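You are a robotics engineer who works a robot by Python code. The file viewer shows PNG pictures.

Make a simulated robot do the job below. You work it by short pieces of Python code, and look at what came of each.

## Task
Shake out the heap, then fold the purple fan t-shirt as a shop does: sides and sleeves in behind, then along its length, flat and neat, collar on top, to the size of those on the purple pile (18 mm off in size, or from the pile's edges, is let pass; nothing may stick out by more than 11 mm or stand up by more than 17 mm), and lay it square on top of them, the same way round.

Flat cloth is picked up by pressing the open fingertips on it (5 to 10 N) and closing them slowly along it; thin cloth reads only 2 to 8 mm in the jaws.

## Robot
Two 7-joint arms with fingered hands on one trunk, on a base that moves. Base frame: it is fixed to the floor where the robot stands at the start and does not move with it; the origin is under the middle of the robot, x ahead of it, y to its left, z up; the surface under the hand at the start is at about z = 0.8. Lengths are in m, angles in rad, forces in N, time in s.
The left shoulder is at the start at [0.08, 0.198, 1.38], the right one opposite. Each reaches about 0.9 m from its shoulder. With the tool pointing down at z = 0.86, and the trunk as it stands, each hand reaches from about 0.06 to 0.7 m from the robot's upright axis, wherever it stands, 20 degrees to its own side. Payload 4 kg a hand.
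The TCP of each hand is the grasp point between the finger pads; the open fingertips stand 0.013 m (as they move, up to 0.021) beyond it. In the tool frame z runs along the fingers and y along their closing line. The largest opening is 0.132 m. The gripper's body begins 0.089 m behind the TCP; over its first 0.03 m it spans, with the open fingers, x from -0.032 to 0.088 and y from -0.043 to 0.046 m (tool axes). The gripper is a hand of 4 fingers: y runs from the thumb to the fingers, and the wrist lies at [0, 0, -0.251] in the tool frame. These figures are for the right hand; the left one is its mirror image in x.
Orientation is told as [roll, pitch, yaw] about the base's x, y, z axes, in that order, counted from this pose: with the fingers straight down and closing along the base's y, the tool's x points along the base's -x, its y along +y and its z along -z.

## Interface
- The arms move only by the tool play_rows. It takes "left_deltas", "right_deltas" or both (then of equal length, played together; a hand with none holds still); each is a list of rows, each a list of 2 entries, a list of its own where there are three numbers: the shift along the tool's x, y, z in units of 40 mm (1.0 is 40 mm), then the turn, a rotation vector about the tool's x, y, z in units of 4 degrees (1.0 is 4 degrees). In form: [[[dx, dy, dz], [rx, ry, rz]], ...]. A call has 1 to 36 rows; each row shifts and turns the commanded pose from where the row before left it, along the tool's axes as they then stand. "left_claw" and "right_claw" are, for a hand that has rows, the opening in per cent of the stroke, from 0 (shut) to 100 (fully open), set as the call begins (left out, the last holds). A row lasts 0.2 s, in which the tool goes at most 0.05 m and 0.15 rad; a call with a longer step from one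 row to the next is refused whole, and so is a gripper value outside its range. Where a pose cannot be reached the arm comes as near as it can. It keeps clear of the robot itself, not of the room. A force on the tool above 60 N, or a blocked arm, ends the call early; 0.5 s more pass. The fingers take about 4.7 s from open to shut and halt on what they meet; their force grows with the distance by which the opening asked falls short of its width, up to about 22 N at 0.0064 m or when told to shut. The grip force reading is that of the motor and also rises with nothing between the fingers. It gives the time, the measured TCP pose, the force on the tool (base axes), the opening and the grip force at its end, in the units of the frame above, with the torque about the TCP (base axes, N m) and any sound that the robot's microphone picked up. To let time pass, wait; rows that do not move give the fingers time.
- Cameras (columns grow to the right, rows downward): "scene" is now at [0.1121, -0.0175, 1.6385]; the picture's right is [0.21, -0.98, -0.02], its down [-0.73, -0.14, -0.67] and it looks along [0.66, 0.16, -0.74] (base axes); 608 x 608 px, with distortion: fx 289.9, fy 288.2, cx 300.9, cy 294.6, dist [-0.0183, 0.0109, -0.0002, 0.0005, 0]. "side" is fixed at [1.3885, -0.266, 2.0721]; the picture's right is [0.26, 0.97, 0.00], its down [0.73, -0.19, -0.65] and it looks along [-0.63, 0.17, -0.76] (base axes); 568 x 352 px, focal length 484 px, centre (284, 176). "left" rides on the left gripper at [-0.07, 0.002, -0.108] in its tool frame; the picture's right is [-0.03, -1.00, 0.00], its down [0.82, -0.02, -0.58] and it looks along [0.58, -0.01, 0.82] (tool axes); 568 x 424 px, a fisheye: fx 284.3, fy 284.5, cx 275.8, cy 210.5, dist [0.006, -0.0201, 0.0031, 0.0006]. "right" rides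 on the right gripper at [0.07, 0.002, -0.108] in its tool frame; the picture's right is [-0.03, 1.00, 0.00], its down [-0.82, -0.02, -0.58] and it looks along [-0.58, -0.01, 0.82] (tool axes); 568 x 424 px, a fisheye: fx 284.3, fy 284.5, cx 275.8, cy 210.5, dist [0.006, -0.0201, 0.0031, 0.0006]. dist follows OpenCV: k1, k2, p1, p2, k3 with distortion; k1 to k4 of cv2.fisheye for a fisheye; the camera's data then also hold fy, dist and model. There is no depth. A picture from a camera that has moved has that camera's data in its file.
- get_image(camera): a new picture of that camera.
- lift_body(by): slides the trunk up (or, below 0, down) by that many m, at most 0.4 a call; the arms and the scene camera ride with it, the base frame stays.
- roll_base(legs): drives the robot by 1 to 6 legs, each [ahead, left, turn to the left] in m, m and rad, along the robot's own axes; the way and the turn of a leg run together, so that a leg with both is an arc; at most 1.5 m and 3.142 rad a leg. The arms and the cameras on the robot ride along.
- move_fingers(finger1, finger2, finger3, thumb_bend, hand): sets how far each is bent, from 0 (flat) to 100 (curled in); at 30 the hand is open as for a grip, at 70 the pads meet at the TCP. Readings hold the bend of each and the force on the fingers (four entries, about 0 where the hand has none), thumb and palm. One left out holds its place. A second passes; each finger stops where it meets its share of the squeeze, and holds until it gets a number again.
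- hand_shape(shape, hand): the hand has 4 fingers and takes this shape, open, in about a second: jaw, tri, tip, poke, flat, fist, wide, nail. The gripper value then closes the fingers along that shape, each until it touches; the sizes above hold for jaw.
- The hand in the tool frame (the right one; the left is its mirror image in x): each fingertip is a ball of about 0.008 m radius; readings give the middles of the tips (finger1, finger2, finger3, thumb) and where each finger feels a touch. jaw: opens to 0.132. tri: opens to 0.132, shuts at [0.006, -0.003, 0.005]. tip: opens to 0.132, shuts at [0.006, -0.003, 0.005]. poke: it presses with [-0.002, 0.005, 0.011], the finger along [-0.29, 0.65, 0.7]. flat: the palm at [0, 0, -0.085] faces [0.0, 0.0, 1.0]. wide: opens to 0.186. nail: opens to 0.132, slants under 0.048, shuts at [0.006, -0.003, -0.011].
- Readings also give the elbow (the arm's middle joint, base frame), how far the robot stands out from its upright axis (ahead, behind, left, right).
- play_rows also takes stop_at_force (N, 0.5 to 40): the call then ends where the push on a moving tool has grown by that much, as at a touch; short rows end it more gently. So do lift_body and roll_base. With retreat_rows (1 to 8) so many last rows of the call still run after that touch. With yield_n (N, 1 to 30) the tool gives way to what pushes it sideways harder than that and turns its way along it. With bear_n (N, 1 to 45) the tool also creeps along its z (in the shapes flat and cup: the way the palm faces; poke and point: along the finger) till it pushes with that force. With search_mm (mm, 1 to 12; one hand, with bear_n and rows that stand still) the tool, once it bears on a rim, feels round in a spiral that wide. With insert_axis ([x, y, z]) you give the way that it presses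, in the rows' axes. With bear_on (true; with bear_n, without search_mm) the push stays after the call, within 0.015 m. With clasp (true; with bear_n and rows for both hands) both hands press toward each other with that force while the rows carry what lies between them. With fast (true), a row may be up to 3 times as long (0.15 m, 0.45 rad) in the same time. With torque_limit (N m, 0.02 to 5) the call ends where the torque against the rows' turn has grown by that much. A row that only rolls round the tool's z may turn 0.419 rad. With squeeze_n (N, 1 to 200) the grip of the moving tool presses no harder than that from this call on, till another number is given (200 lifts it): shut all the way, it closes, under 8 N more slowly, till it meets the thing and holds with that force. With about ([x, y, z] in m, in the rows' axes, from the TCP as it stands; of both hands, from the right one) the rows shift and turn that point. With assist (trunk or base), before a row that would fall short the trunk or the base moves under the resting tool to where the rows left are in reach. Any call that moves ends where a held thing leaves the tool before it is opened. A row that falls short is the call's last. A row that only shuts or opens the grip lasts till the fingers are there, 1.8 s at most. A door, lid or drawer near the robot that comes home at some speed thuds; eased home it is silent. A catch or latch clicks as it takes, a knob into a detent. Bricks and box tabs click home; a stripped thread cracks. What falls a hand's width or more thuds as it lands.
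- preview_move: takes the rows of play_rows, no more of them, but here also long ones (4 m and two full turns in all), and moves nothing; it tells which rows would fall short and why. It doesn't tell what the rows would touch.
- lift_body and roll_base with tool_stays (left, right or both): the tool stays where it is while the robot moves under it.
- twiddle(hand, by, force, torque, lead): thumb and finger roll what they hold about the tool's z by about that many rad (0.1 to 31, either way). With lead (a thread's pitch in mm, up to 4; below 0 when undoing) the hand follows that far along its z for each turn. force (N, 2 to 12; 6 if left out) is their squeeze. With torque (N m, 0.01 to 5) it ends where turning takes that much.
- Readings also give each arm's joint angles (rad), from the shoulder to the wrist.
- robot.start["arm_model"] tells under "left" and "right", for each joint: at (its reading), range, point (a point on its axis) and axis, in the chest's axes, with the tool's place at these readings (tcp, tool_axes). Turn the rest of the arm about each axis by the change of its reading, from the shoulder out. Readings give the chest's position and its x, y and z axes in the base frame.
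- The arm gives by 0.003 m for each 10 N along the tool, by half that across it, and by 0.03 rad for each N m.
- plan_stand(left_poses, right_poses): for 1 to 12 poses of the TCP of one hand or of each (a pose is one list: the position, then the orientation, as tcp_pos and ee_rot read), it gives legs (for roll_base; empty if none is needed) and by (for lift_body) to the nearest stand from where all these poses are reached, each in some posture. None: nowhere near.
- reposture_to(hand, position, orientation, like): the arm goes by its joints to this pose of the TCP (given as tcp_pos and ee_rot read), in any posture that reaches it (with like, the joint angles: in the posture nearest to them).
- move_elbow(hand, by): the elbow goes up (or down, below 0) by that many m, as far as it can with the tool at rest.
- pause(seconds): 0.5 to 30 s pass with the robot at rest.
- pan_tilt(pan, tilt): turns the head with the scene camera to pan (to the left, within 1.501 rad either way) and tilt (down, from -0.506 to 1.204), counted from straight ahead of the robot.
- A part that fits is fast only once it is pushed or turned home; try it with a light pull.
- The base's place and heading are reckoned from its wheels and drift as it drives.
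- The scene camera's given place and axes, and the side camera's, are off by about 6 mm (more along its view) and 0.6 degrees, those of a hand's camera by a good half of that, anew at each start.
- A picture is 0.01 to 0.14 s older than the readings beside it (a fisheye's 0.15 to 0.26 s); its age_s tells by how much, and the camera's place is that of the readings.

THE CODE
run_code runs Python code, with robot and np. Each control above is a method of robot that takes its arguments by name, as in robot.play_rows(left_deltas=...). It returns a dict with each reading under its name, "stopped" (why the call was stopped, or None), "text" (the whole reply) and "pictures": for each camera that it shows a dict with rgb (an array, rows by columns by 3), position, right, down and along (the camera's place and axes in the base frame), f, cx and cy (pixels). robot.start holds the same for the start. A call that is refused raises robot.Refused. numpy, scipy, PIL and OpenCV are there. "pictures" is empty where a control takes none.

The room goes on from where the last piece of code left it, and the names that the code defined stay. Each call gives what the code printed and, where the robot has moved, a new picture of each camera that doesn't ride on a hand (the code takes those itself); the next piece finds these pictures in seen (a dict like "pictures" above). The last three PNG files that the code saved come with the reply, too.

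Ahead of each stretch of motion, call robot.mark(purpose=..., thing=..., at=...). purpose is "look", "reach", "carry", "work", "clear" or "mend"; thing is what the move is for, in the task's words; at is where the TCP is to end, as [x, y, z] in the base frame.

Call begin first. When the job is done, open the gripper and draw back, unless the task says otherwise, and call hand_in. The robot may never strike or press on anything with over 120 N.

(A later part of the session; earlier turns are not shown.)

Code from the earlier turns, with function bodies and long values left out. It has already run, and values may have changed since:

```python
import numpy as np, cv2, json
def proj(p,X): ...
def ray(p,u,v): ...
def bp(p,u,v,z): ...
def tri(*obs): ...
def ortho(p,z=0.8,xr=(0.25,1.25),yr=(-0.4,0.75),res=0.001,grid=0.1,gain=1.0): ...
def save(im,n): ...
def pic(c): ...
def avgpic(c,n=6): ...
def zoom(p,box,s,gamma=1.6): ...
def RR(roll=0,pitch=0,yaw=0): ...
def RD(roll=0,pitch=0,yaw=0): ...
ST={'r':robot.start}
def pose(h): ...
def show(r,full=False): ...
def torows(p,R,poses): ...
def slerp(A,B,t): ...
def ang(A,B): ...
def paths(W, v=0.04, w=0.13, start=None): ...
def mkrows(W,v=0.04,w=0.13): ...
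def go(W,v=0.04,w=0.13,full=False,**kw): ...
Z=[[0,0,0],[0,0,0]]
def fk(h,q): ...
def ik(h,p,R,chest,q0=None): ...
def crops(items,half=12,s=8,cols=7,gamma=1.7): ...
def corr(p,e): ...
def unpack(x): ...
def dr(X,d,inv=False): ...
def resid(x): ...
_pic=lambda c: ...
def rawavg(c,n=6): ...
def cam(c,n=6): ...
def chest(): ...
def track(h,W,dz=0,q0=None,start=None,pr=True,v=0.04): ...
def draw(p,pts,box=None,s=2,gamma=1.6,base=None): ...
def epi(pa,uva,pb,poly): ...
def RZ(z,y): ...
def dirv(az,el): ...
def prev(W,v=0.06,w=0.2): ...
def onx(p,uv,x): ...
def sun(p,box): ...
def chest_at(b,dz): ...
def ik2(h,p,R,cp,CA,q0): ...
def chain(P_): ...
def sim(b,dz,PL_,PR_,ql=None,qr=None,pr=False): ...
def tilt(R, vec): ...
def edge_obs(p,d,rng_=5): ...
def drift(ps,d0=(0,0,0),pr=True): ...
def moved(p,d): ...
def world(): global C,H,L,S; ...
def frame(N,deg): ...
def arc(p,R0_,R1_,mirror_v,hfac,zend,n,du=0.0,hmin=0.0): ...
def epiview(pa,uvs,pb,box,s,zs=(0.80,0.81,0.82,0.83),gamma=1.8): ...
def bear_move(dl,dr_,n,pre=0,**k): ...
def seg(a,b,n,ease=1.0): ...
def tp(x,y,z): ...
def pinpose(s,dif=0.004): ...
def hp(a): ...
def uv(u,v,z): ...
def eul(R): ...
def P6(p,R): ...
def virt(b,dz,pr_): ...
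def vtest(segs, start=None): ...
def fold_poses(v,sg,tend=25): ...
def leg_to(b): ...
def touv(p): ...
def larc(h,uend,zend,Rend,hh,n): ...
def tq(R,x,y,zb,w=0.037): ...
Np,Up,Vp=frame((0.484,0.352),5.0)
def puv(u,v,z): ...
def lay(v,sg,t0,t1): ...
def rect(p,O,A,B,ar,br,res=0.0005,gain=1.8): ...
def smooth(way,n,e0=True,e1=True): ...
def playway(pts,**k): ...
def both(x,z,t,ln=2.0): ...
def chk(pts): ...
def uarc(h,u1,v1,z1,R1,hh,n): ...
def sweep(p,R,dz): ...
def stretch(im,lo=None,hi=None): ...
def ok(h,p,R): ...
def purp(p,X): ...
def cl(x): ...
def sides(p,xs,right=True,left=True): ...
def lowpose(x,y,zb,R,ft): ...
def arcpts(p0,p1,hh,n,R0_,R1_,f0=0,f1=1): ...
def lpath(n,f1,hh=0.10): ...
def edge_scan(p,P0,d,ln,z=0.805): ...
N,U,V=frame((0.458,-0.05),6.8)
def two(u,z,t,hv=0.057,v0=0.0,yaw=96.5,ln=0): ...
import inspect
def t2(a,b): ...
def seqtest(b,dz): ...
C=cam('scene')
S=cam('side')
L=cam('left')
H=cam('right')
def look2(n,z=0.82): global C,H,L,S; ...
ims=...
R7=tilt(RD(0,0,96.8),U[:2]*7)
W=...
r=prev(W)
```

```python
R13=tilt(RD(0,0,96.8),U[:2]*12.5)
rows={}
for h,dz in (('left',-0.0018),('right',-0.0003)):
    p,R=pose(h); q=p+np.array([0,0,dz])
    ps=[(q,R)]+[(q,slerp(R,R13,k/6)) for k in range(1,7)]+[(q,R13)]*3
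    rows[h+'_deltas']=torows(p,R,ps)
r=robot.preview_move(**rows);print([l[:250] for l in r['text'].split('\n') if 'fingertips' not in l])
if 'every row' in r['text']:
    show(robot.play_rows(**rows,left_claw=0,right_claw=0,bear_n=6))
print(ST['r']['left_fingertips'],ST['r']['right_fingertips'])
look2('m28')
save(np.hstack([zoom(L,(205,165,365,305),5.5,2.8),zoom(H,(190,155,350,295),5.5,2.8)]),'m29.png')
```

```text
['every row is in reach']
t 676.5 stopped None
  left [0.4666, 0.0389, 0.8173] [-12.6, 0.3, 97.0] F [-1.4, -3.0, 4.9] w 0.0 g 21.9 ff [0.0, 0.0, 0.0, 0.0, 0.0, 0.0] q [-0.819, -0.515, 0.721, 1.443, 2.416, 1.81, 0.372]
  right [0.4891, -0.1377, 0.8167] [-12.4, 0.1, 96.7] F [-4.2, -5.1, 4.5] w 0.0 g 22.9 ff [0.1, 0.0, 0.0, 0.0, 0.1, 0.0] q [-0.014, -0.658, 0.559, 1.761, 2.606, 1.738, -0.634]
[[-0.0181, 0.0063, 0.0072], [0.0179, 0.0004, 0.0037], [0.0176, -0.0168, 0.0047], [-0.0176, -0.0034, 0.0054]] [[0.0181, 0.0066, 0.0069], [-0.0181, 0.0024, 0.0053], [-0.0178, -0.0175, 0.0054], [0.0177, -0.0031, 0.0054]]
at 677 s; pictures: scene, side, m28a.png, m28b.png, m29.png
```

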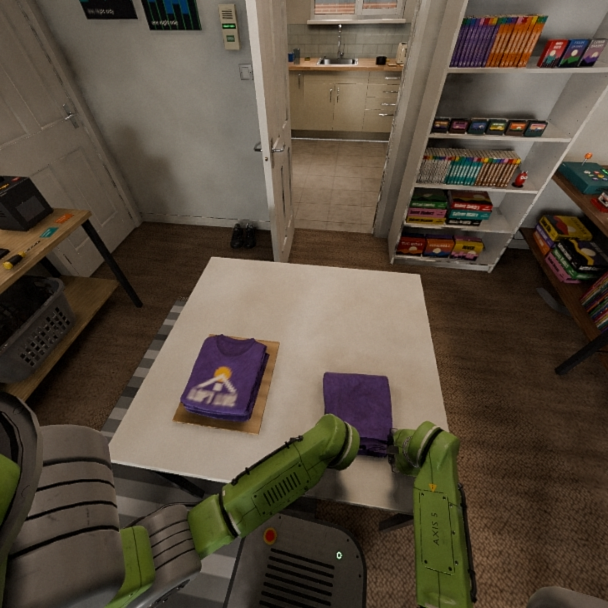

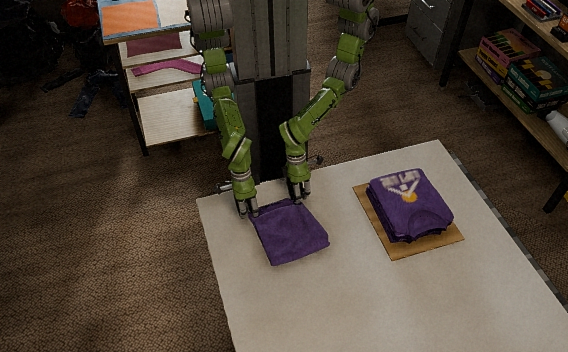

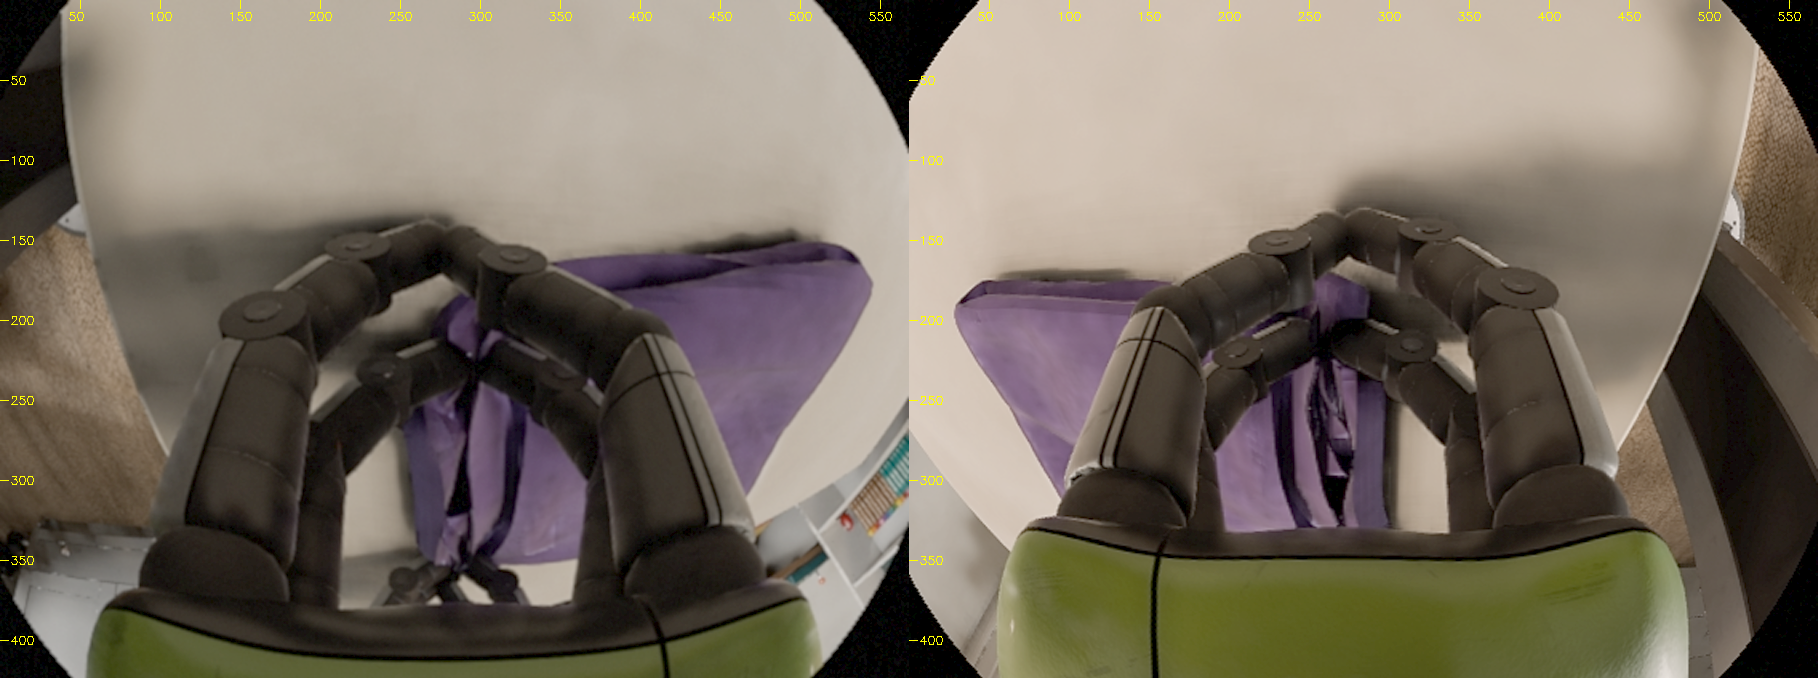

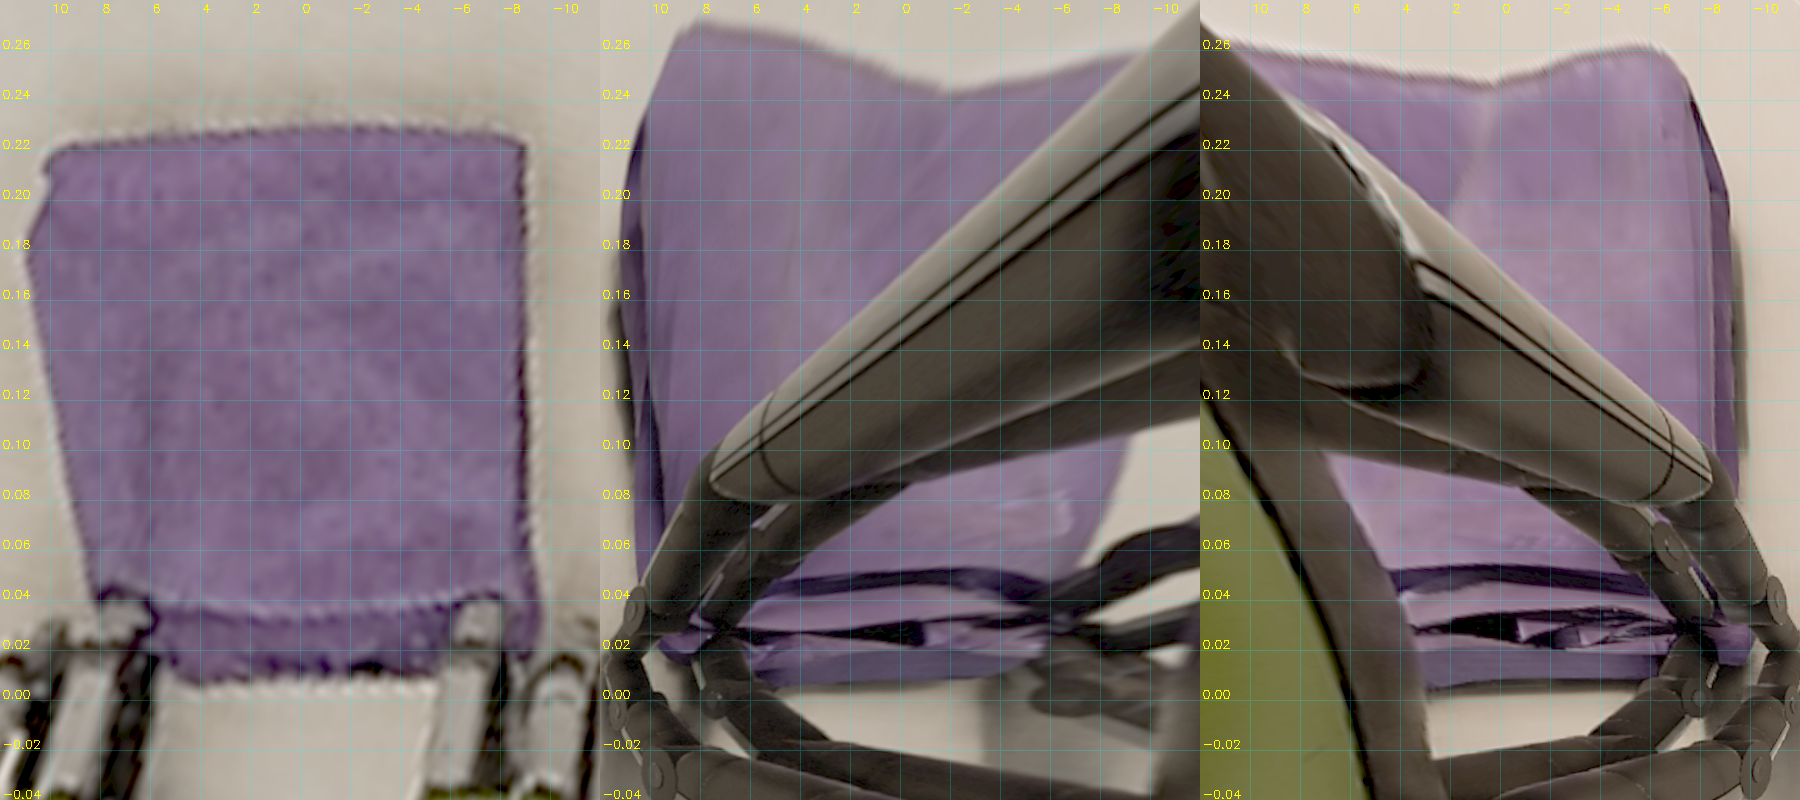

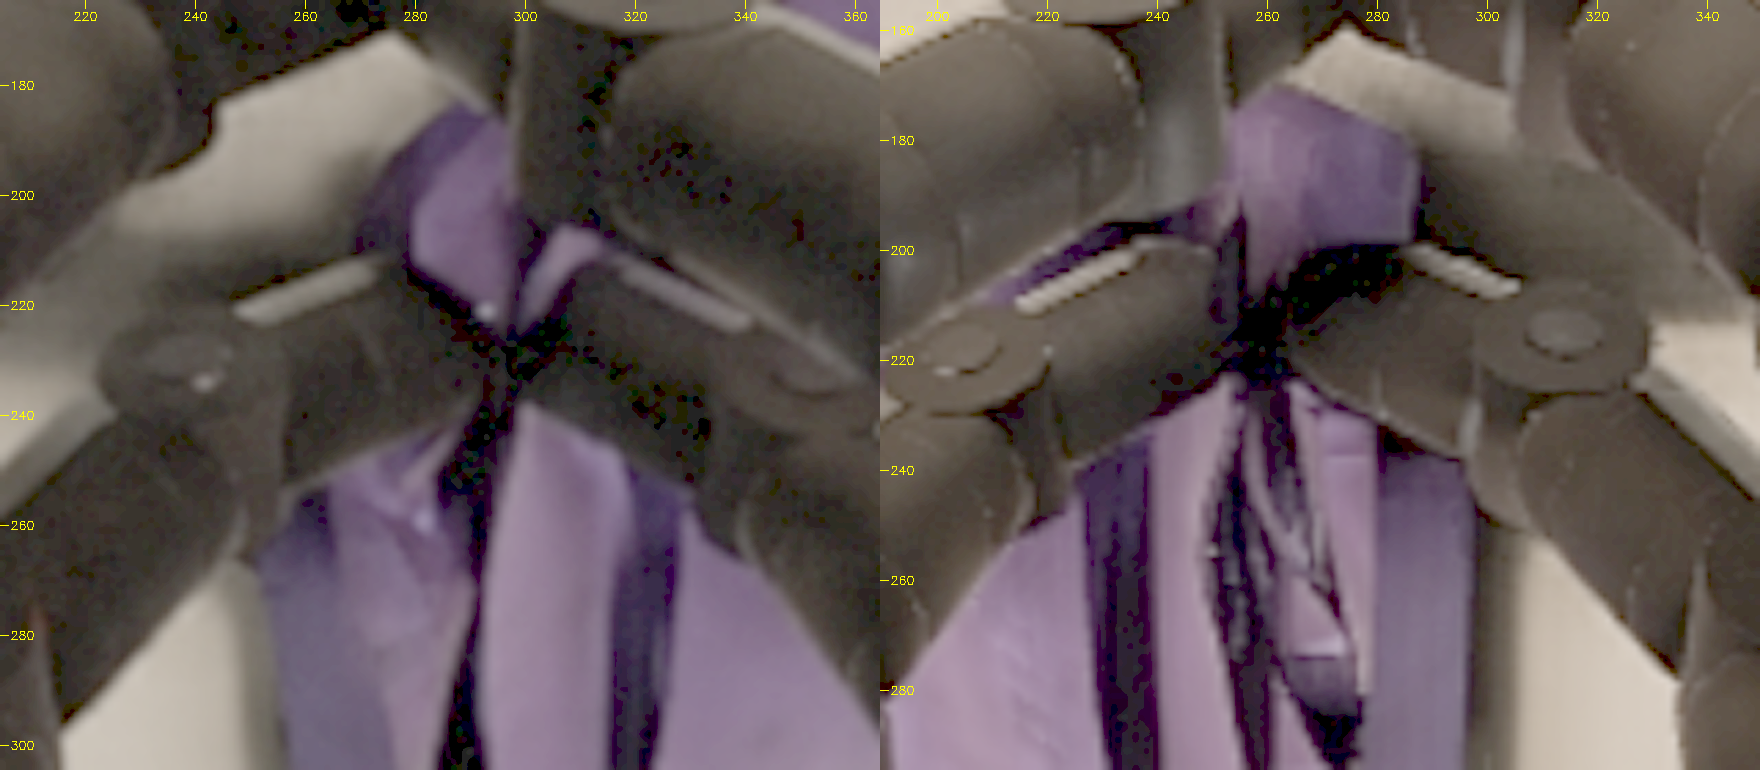

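```python
robot.mark(purpose='carry',thing='folded purple fan t-shirt',at=[0.73,0.37,0.885])
pl,Rl=pose('left');pr,Rr=pose('right')
R8=tilt(RD(0,0,96.8),U[:2]*10)
W={'left':[(pl+np.array([0,0,0.012])+U*0.001,Rl),(pl+np.array([0,0,0.055])+U*0.009,R8)],
   'right':[(pr+np.array([0,0,0.012])+U*0.001,Rr),(pr+np.array([0,0,0.0556])+U*0.009,R8)]}
r=prev(W)
if 'every row' in r['text']: go(W,v=0.012)
print(ST['r']['left_fingertips'],ST['r']['right_fingertips'])
look2('m30')
save(np.hstack([zoom(L,(205,165,365,345),5.5,2.8),zoom(H,(190,155,350,335),5.5,2.8)]),'m31.png')
```

```text
2 rows: ['every row is in reach']
t 678.5 stopped None
  left [0.4756, 0.0409, 0.87] [-9.7, 0.0, 96.8] F [-1.2, -3.5, -0.4] w 0.0 g 22.3 ff [0.0, 0.0, 0.0, 0.0, 0.0, 0.0] q [-0.761, -0.546, 0.866, 1.471, 2.339, 2.049, 0.171]
  right [0.4981, -0.1368, 0.8704] [-10.2, 0.1, 96.6] F [-4.6, -4.4, -0.9] w 0.0 g 21.5 ff [0.1, 0.0, 0.1, 0.0, 0.0, 0.0] q [-0.03, -0.672, 0.702, 1.796, 2.457, 2.023, -0.759]
[[-0.0181, 0.0063, 0.0072], [0.0179, 0.0004, 0.0037], [0.0176, -0.0168, 0.0047], [-0.0176, -0.0034, 0.0054]] [[0.018, 0.0052, 0.0061], [-0.0189, 0.0027, 0.0044], [-0.0176, -0.015, 0.0041], [0.0182, -0.0033, 0.0051]]
at 679 s; pictures: scene, side, m30a.png, m30b.png, m31.png
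```

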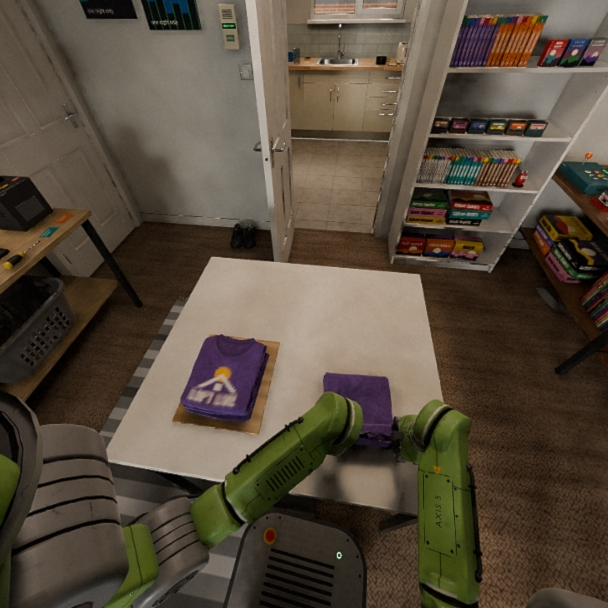

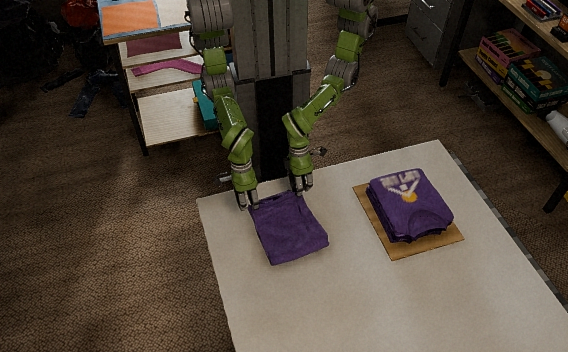

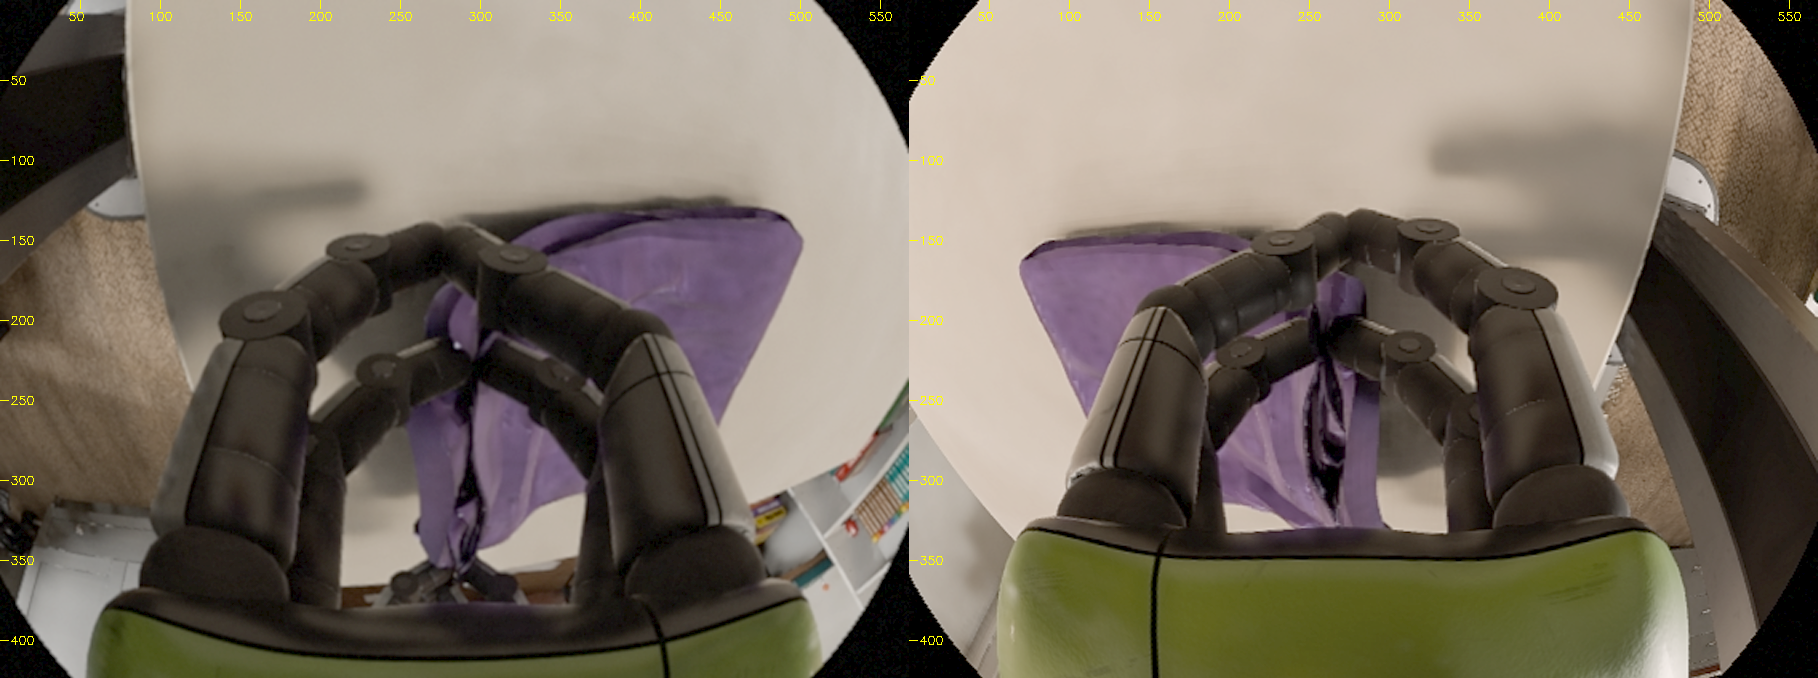

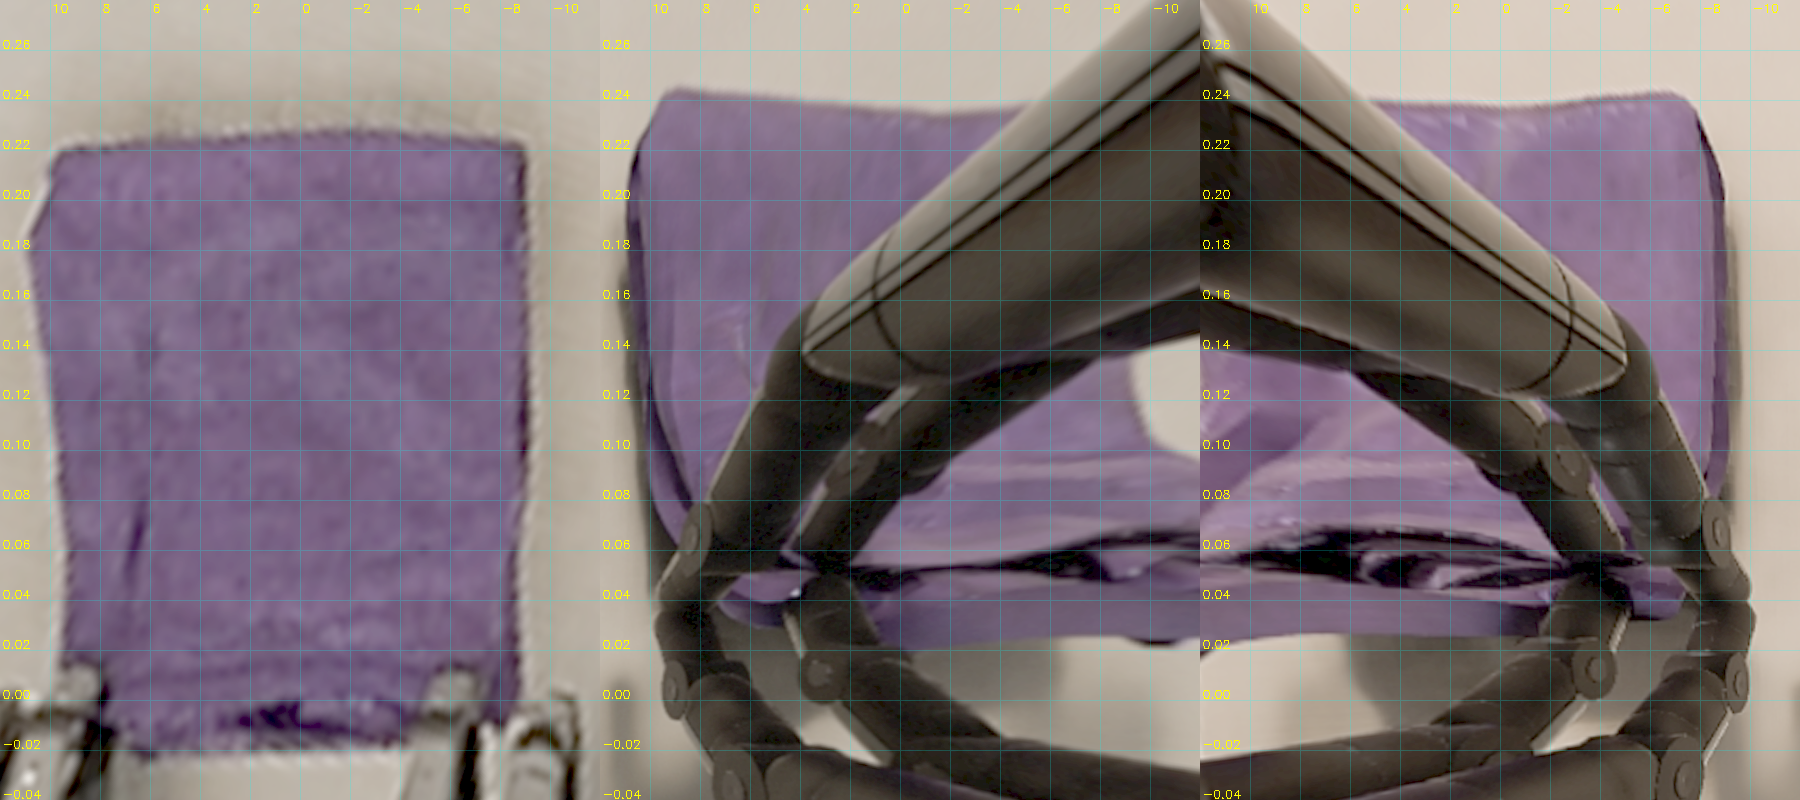

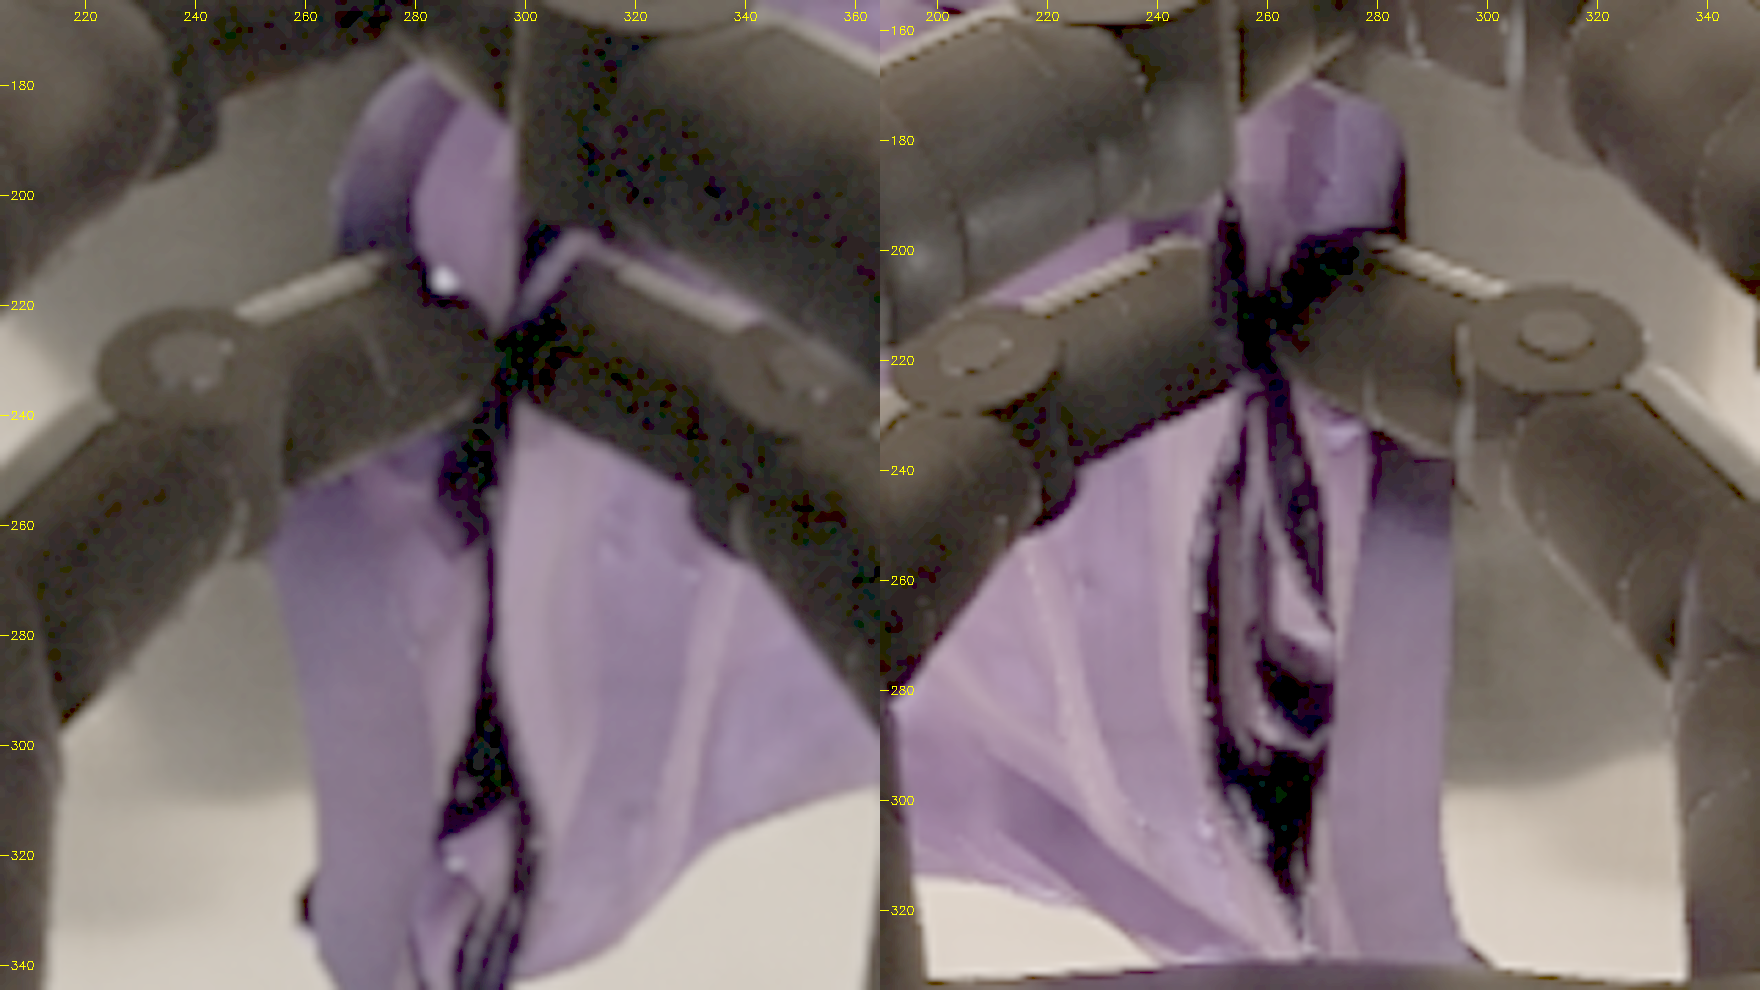

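```python
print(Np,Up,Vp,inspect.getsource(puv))
def ptw(u,z,t,v0=0.0,hv=0.0895,yaw=95.0):
    R=tilt(RD(0,0,yaw),Up[:2]*t)
    return (puv(u,v0+hv,z),R),(puv(u,v0-hv,z),R)
path=[(-0.04,1.06,12),(-0.025,1.042,10),(0.03,1.034,3),(0.08,1.0,-5),(0.13,0.953,-12),(0.17,0.912,-18),(0.2,0.892,-22),(0.25,0.89,-15),(0.26,0.95,-10)]
P=[ptw(*x) for x in path]
lift=[two(0.04,0.95,10,hv=0.0895,v0=-0.0015,yaw=96.8),two(0.05,1.06,12,hv=0.0895,v0=-0.0015,yaw=96.8)]
b0=tuple(ST['r']['robot x, y, heading'])
print(vtest([(b0,0,[x[0] for x in lift],[x[1] for x in lift])]))
for b in [(0.13,0.33,0.003),(0.09,0.33,0.003),(0.05,0.33,0.003),(0.09,0.32,0.087)]:
    for dz in (0,0.05):
        print(b,dz,vtest([(b0,0,[x[0] for x in lift],[x[1] for x in lift]),(b,dz,[x[0] for x in P],[x[1] for x in P])]))
save(zoom(C,(0,400,500,608),3,2.6),'m32.png')
```

```text
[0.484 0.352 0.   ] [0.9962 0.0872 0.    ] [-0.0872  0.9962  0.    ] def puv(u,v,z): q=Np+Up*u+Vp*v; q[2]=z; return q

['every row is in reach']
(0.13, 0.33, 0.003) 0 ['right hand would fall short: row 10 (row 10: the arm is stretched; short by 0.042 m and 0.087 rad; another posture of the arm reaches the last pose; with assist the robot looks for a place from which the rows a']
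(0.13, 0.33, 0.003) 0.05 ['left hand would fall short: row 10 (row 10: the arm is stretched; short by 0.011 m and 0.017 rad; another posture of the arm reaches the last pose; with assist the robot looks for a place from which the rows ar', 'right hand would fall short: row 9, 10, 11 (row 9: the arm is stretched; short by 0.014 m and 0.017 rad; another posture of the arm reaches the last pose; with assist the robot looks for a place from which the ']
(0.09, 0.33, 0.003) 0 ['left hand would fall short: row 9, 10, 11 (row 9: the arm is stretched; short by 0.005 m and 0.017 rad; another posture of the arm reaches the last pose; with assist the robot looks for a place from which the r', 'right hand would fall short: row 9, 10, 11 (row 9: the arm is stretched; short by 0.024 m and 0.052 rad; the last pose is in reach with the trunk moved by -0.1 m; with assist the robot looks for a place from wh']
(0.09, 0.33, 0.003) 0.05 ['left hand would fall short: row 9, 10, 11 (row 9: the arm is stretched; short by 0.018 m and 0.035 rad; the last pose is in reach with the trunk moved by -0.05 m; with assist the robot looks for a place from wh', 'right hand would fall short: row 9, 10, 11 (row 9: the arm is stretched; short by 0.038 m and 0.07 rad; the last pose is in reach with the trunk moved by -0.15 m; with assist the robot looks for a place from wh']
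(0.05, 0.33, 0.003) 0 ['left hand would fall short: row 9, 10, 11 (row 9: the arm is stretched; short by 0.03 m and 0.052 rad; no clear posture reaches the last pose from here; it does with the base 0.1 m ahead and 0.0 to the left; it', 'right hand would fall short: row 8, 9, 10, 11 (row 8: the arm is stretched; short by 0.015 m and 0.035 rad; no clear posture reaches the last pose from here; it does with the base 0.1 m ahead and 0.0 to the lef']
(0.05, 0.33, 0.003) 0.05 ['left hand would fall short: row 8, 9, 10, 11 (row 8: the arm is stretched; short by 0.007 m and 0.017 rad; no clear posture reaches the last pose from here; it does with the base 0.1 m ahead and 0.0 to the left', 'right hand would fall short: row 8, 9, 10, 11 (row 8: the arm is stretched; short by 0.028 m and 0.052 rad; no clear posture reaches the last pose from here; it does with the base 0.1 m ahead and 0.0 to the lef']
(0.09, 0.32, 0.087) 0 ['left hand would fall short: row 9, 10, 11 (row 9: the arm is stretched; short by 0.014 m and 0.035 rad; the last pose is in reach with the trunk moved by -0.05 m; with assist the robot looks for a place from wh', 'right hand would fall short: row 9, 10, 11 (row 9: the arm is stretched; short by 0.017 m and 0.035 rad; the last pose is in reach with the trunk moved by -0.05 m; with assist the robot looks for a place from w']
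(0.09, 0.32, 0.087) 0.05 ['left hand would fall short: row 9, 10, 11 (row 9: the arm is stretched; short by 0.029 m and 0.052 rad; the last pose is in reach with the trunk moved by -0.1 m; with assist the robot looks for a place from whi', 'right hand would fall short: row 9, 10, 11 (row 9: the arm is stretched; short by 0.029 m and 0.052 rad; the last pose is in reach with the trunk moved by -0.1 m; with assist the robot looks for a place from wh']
at 679 s; pictures: scene, side, m32.png
```

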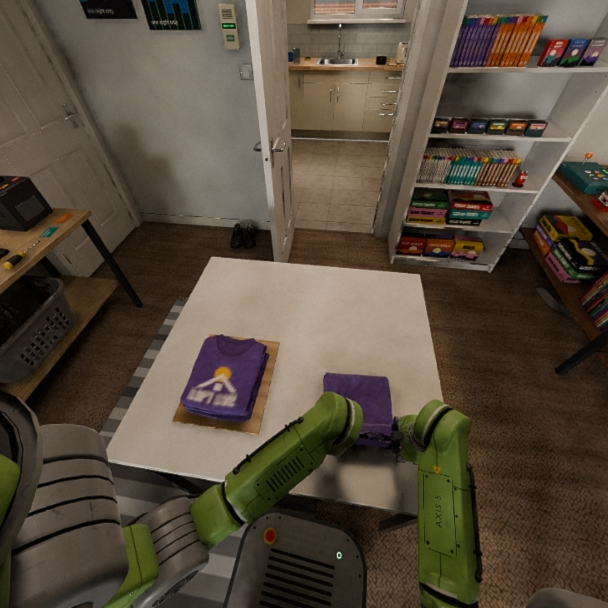

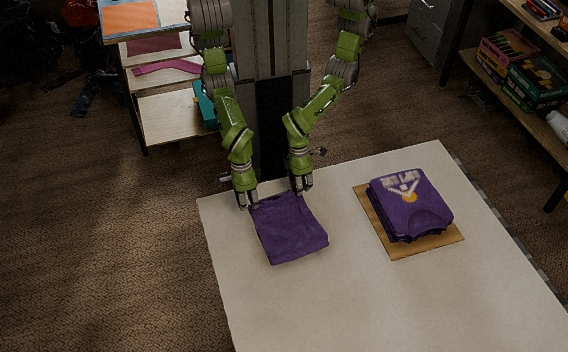

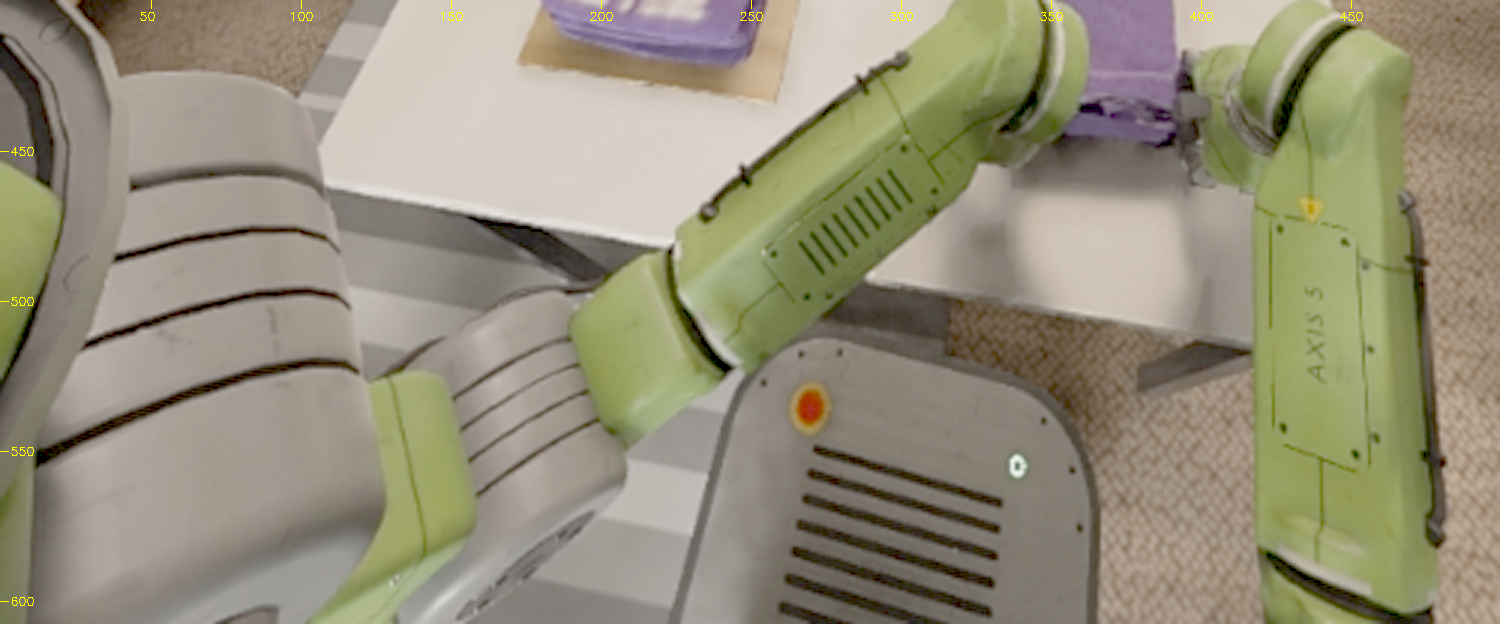

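```python
print('right foot',bp(C,380,525,0.0),'left foot',bp(C,200,493,0.0),'left leg top',bp(C,165,474,0.0),bp(C,165,474,0.3))
for z in (0.2,0.28): print('base',[bp(C,u_,v_,z).round(3) for u_,v_ in((275,512),(330,524),(365,570),(245,535),(225,600))])
print('table corner',bp(C,107,461,0.8))
for b in [(0.16,0.33,0.003),(0.19,0.33,0.003),(0.16,0.31,0.003),(0.16,0.32,0.087)]:
    for dz in (0,):
        print(b,dz,vtest([(b0,0,[x[0] for x in lift],[x[1] for x in lift]),(b,dz,[x[0] for x in P],[x[1] for x in P])]))
for b in [(0.13,0.32,0.003),(0.11,0.32,0.003)]:
    for dz in (-0.04,-0.08):
        print(b,dz,vtest([(b0,0,[x[0] for x in lift],[x[1] for x in lift]),(b,dz,[x[0] for x in P],[x[1] for x in P])]))
```

```text
right foot [ 0.4135 -0.247   0.    ] left foot [0.354  0.5883 0.    ] left leg top [0.3897 0.7926 0.    ] [0.3641 0.6565 0.3   ]
base [array([0.346, 0.2  , 0.2  ]), array([ 0.355, -0.021,  0.2  ]), array([ 0.253, -0.162,  0.2  ]), array([0.253, 0.293, 0.2  ]), array([0.076, 0.302, 0.2  ])]
base [array([0.341, 0.191, 0.28 ]), array([ 0.35 , -0.017,  0.28 ]), array([ 0.253, -0.151,  0.28 ]), array([0.253, 0.28 , 0.28 ]), array([0.085, 0.288, 0.28 ])]
table corner [0.3158 0.5938 0.8   ]
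(0.16, 0.33, 0.003) 0 ['every row is in reach']
(0.19, 0.33, 0.003) 0 ['left hand would fall short: row 3 (row 3: joint 2, 6 at its end (1 is at the shoulder); short by 0.024 m and 0.0 rad; another posture of the arm reaches the last pose; with assist the robot looks for a place fr']
(0.16, 0.31, 0.003) 0 ['every row is in reach']
(0.16, 0.32, 0.087) 0 ['every row is in reach']
(0.13, 0.32, 0.003) -0.04 ['left hand would fall short: row 3, 5, 6, 7 (row 3: joint 2, 3, 6 at its end (1 is at the shoulder); short by 0.032 m and 0.0 rad; another posture of the arm reaches the last pose; with assist the robot looks fo', 'right hand would fall short: row 3, 5, 6, 10 (row 3: joint 3, 6 at its end (1 is at the shoulder); short by 0.011 m and 0.0 rad; another posture of the arm reaches the last pose; with assist the robot looks for']
(0.13, 0.32, 0.003) -0.08 ['left hand would fall short: row 3, 4, 5, 6, 7, 8 (row 3: joint 3, 6 at its end (1 is at the shoulder); short by 0.119 m and 0.017 rad; another posture of the arm reaches the last pose; with assist the robot loo', 'right hand would fall short: row 3, 4, 5, 6, 7, 8 (row 3: joint 3, 6 at its end (1 is at the shoulder); short by 0.089 m and 0.017 rad; another posture of the arm reaches the last pose; with assist the robot lo']
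(0.11, 0.32, 0.003) -0.04 ['left hand would fall short: row 3, 5, 6 (row 3: joint 2, 3, 6 at its end (1 is at the shoulder); short by 0.013 m and 0.0 rad; another posture of the arm reaches the last pose; with assist the robot looks for a', 'right hand would fall short: row 3, 5, 6, 9, 10, 11 (row 3: joint 3, 6 at its end (1 is at the shoulder); short by 0.011 m and 0.017 rad; another posture of the arm reaches the last pose; with assist the robot ']
(0.11, 0.32, 0.003) -0.08 ['left hand would fall short: row 3, 4, 5, 6, 7 (row 3: joint 3, 6 at its end (1 is at the shoulder); short by 0.114 m and 0.017 rad; another posture of the arm reaches the last pose; with assist the robot looks ', 'right hand would fall short: row 3, 4, 5, 6, 7, 10 (row 3: joint 3, 6 at its end (1 is at the shoulder); short by 0.087 m and 0.017 rad; another posture of the arm reaches the last pose; with assist the robot l']
at 679 s; pictures: scene, side
```

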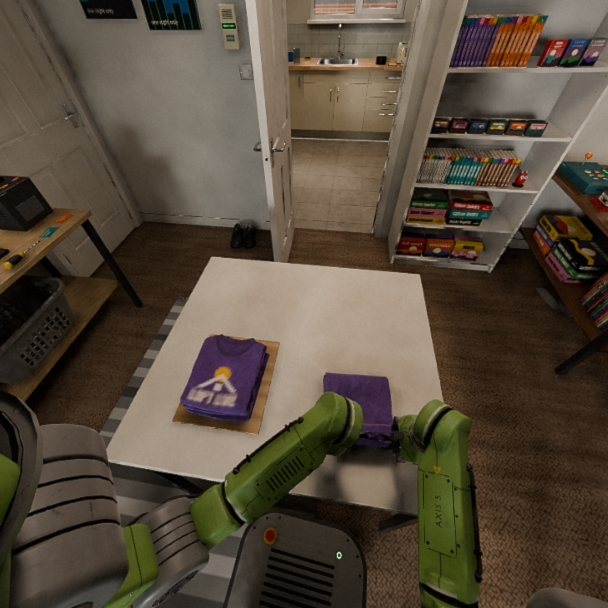

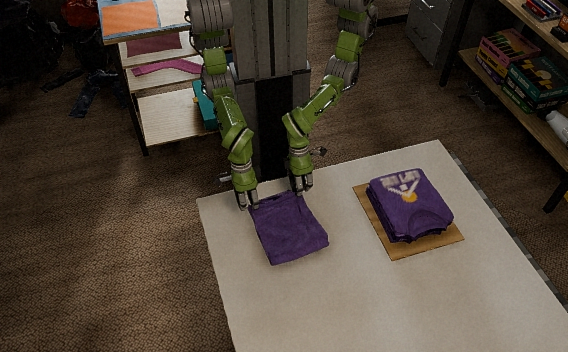

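```python
bT=(0.16,0.29,0.003)
sh=np.array([b0[0]-bT[0],b0[1]-bT[1],0])
pl,Rl=pose('left');pr,Rr=pose('right');hvv=np.linalg.norm(pl-pr)/2;print(hvv)
A_=ptw(-0.04,1.06,12,hv=hvv)
A_=[(p+sh,R) for p,R in A_]
lift=[two(0.045,0.93,10,hv=hvv,v0=-0.0013,yaw=96.8),two(0.05,1.0,11,hv=hvv,v0=-0.0013,yaw=96.8),two(0.045,1.045,12,hv=hvv,v0=0.003,yaw=96.8),two(0.025,1.06,12,hv=hvv,v0=0.04,yaw=96.4)]
W={'left':[x[0] for x in lift]+[A_[0]],'right':[x[1] for x in lift]+[A_[1]]}
r=prev(W,v=0.02)
print(vtest([(b0,0,W['left'],W['right']),(bT,0,[x[0] for x in P],[x[1] for x in P])]))
```

```text
0.08955961701570636
22 rows: ['every row is in reach']
['every row is in reach']
at 679 s; pictures: scene, side
```

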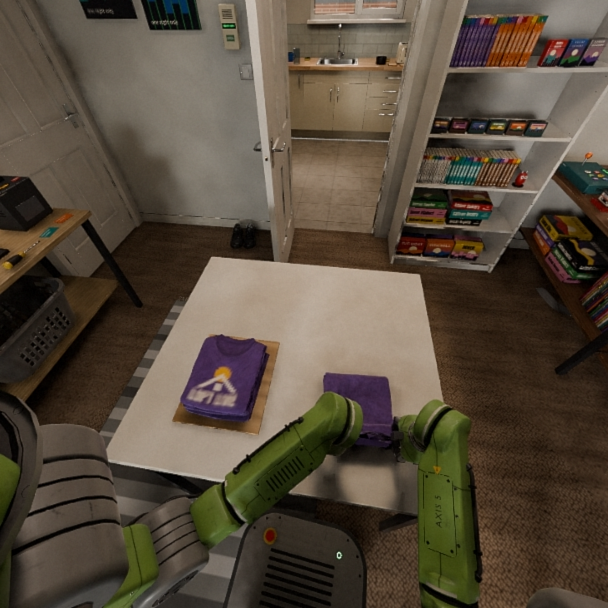

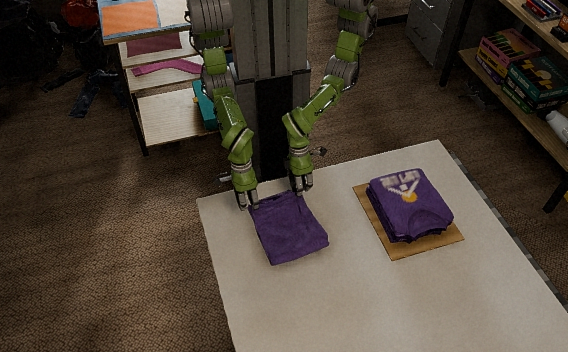

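```python
W1={h:W[h][:3] for h in W}
go(W1,v=0.011)
def look3(n):
    global L,H,S,C
    L=cam('left');H=cam('right');S=cam('side');C=cam('scene')
    save(np.hstack([zoom(L,(0,0,568,424),1.6,1.8),zoom(H,(0,0,568,424),1.6,1.8)]),n+'a.png')
    m=(pose('left')[0]+pose('right')[0])/2; m[2]=(m[2]+0.82)/2
    out=[]
    for p,w in ((S,70),(C,70)):
        q=proj(p,m).astype(int); x0=int(np.clip(q[0]-w,0,p['rgb'].shape[1]-2*w)); y0=int(np.clip(q[1]-w,0,p['rgb'].shape[0]-2*w))
        out.append(zoom(p,(x0,y0,x0+2*w,y0+2*w),6,2.0))
    save(np.hstack(out),n+'b.png')
look3('m33')
```

```text
t 682.7 stopped None
  left [0.4917, 0.0464, 1.0452] [-11.9, -0.2, 96.8] F [-0.2, -4.8, -0.5] w 0.0 g 22.1 ff [0.0, 0.0, 0.0, 0.1, 0.1, 0.0] q [-0.73, -0.731, 1.489, 1.386, 1.894, 2.634, -0.323]
  right [0.5138, -0.1303, 1.0448] [-11.8, 0.1, 97.0] F [-4.4, -4.7, -0.7] w 0.0 g 22.0 ff [0.0, 0.0, 0.1, 0.0, 0.1, 0.0] q [-0.065, -0.871, 1.377, 1.71, 1.984, 2.695, -1.206]
at 684 s; pictures: scene, side, m33a.png, m33b.png
```

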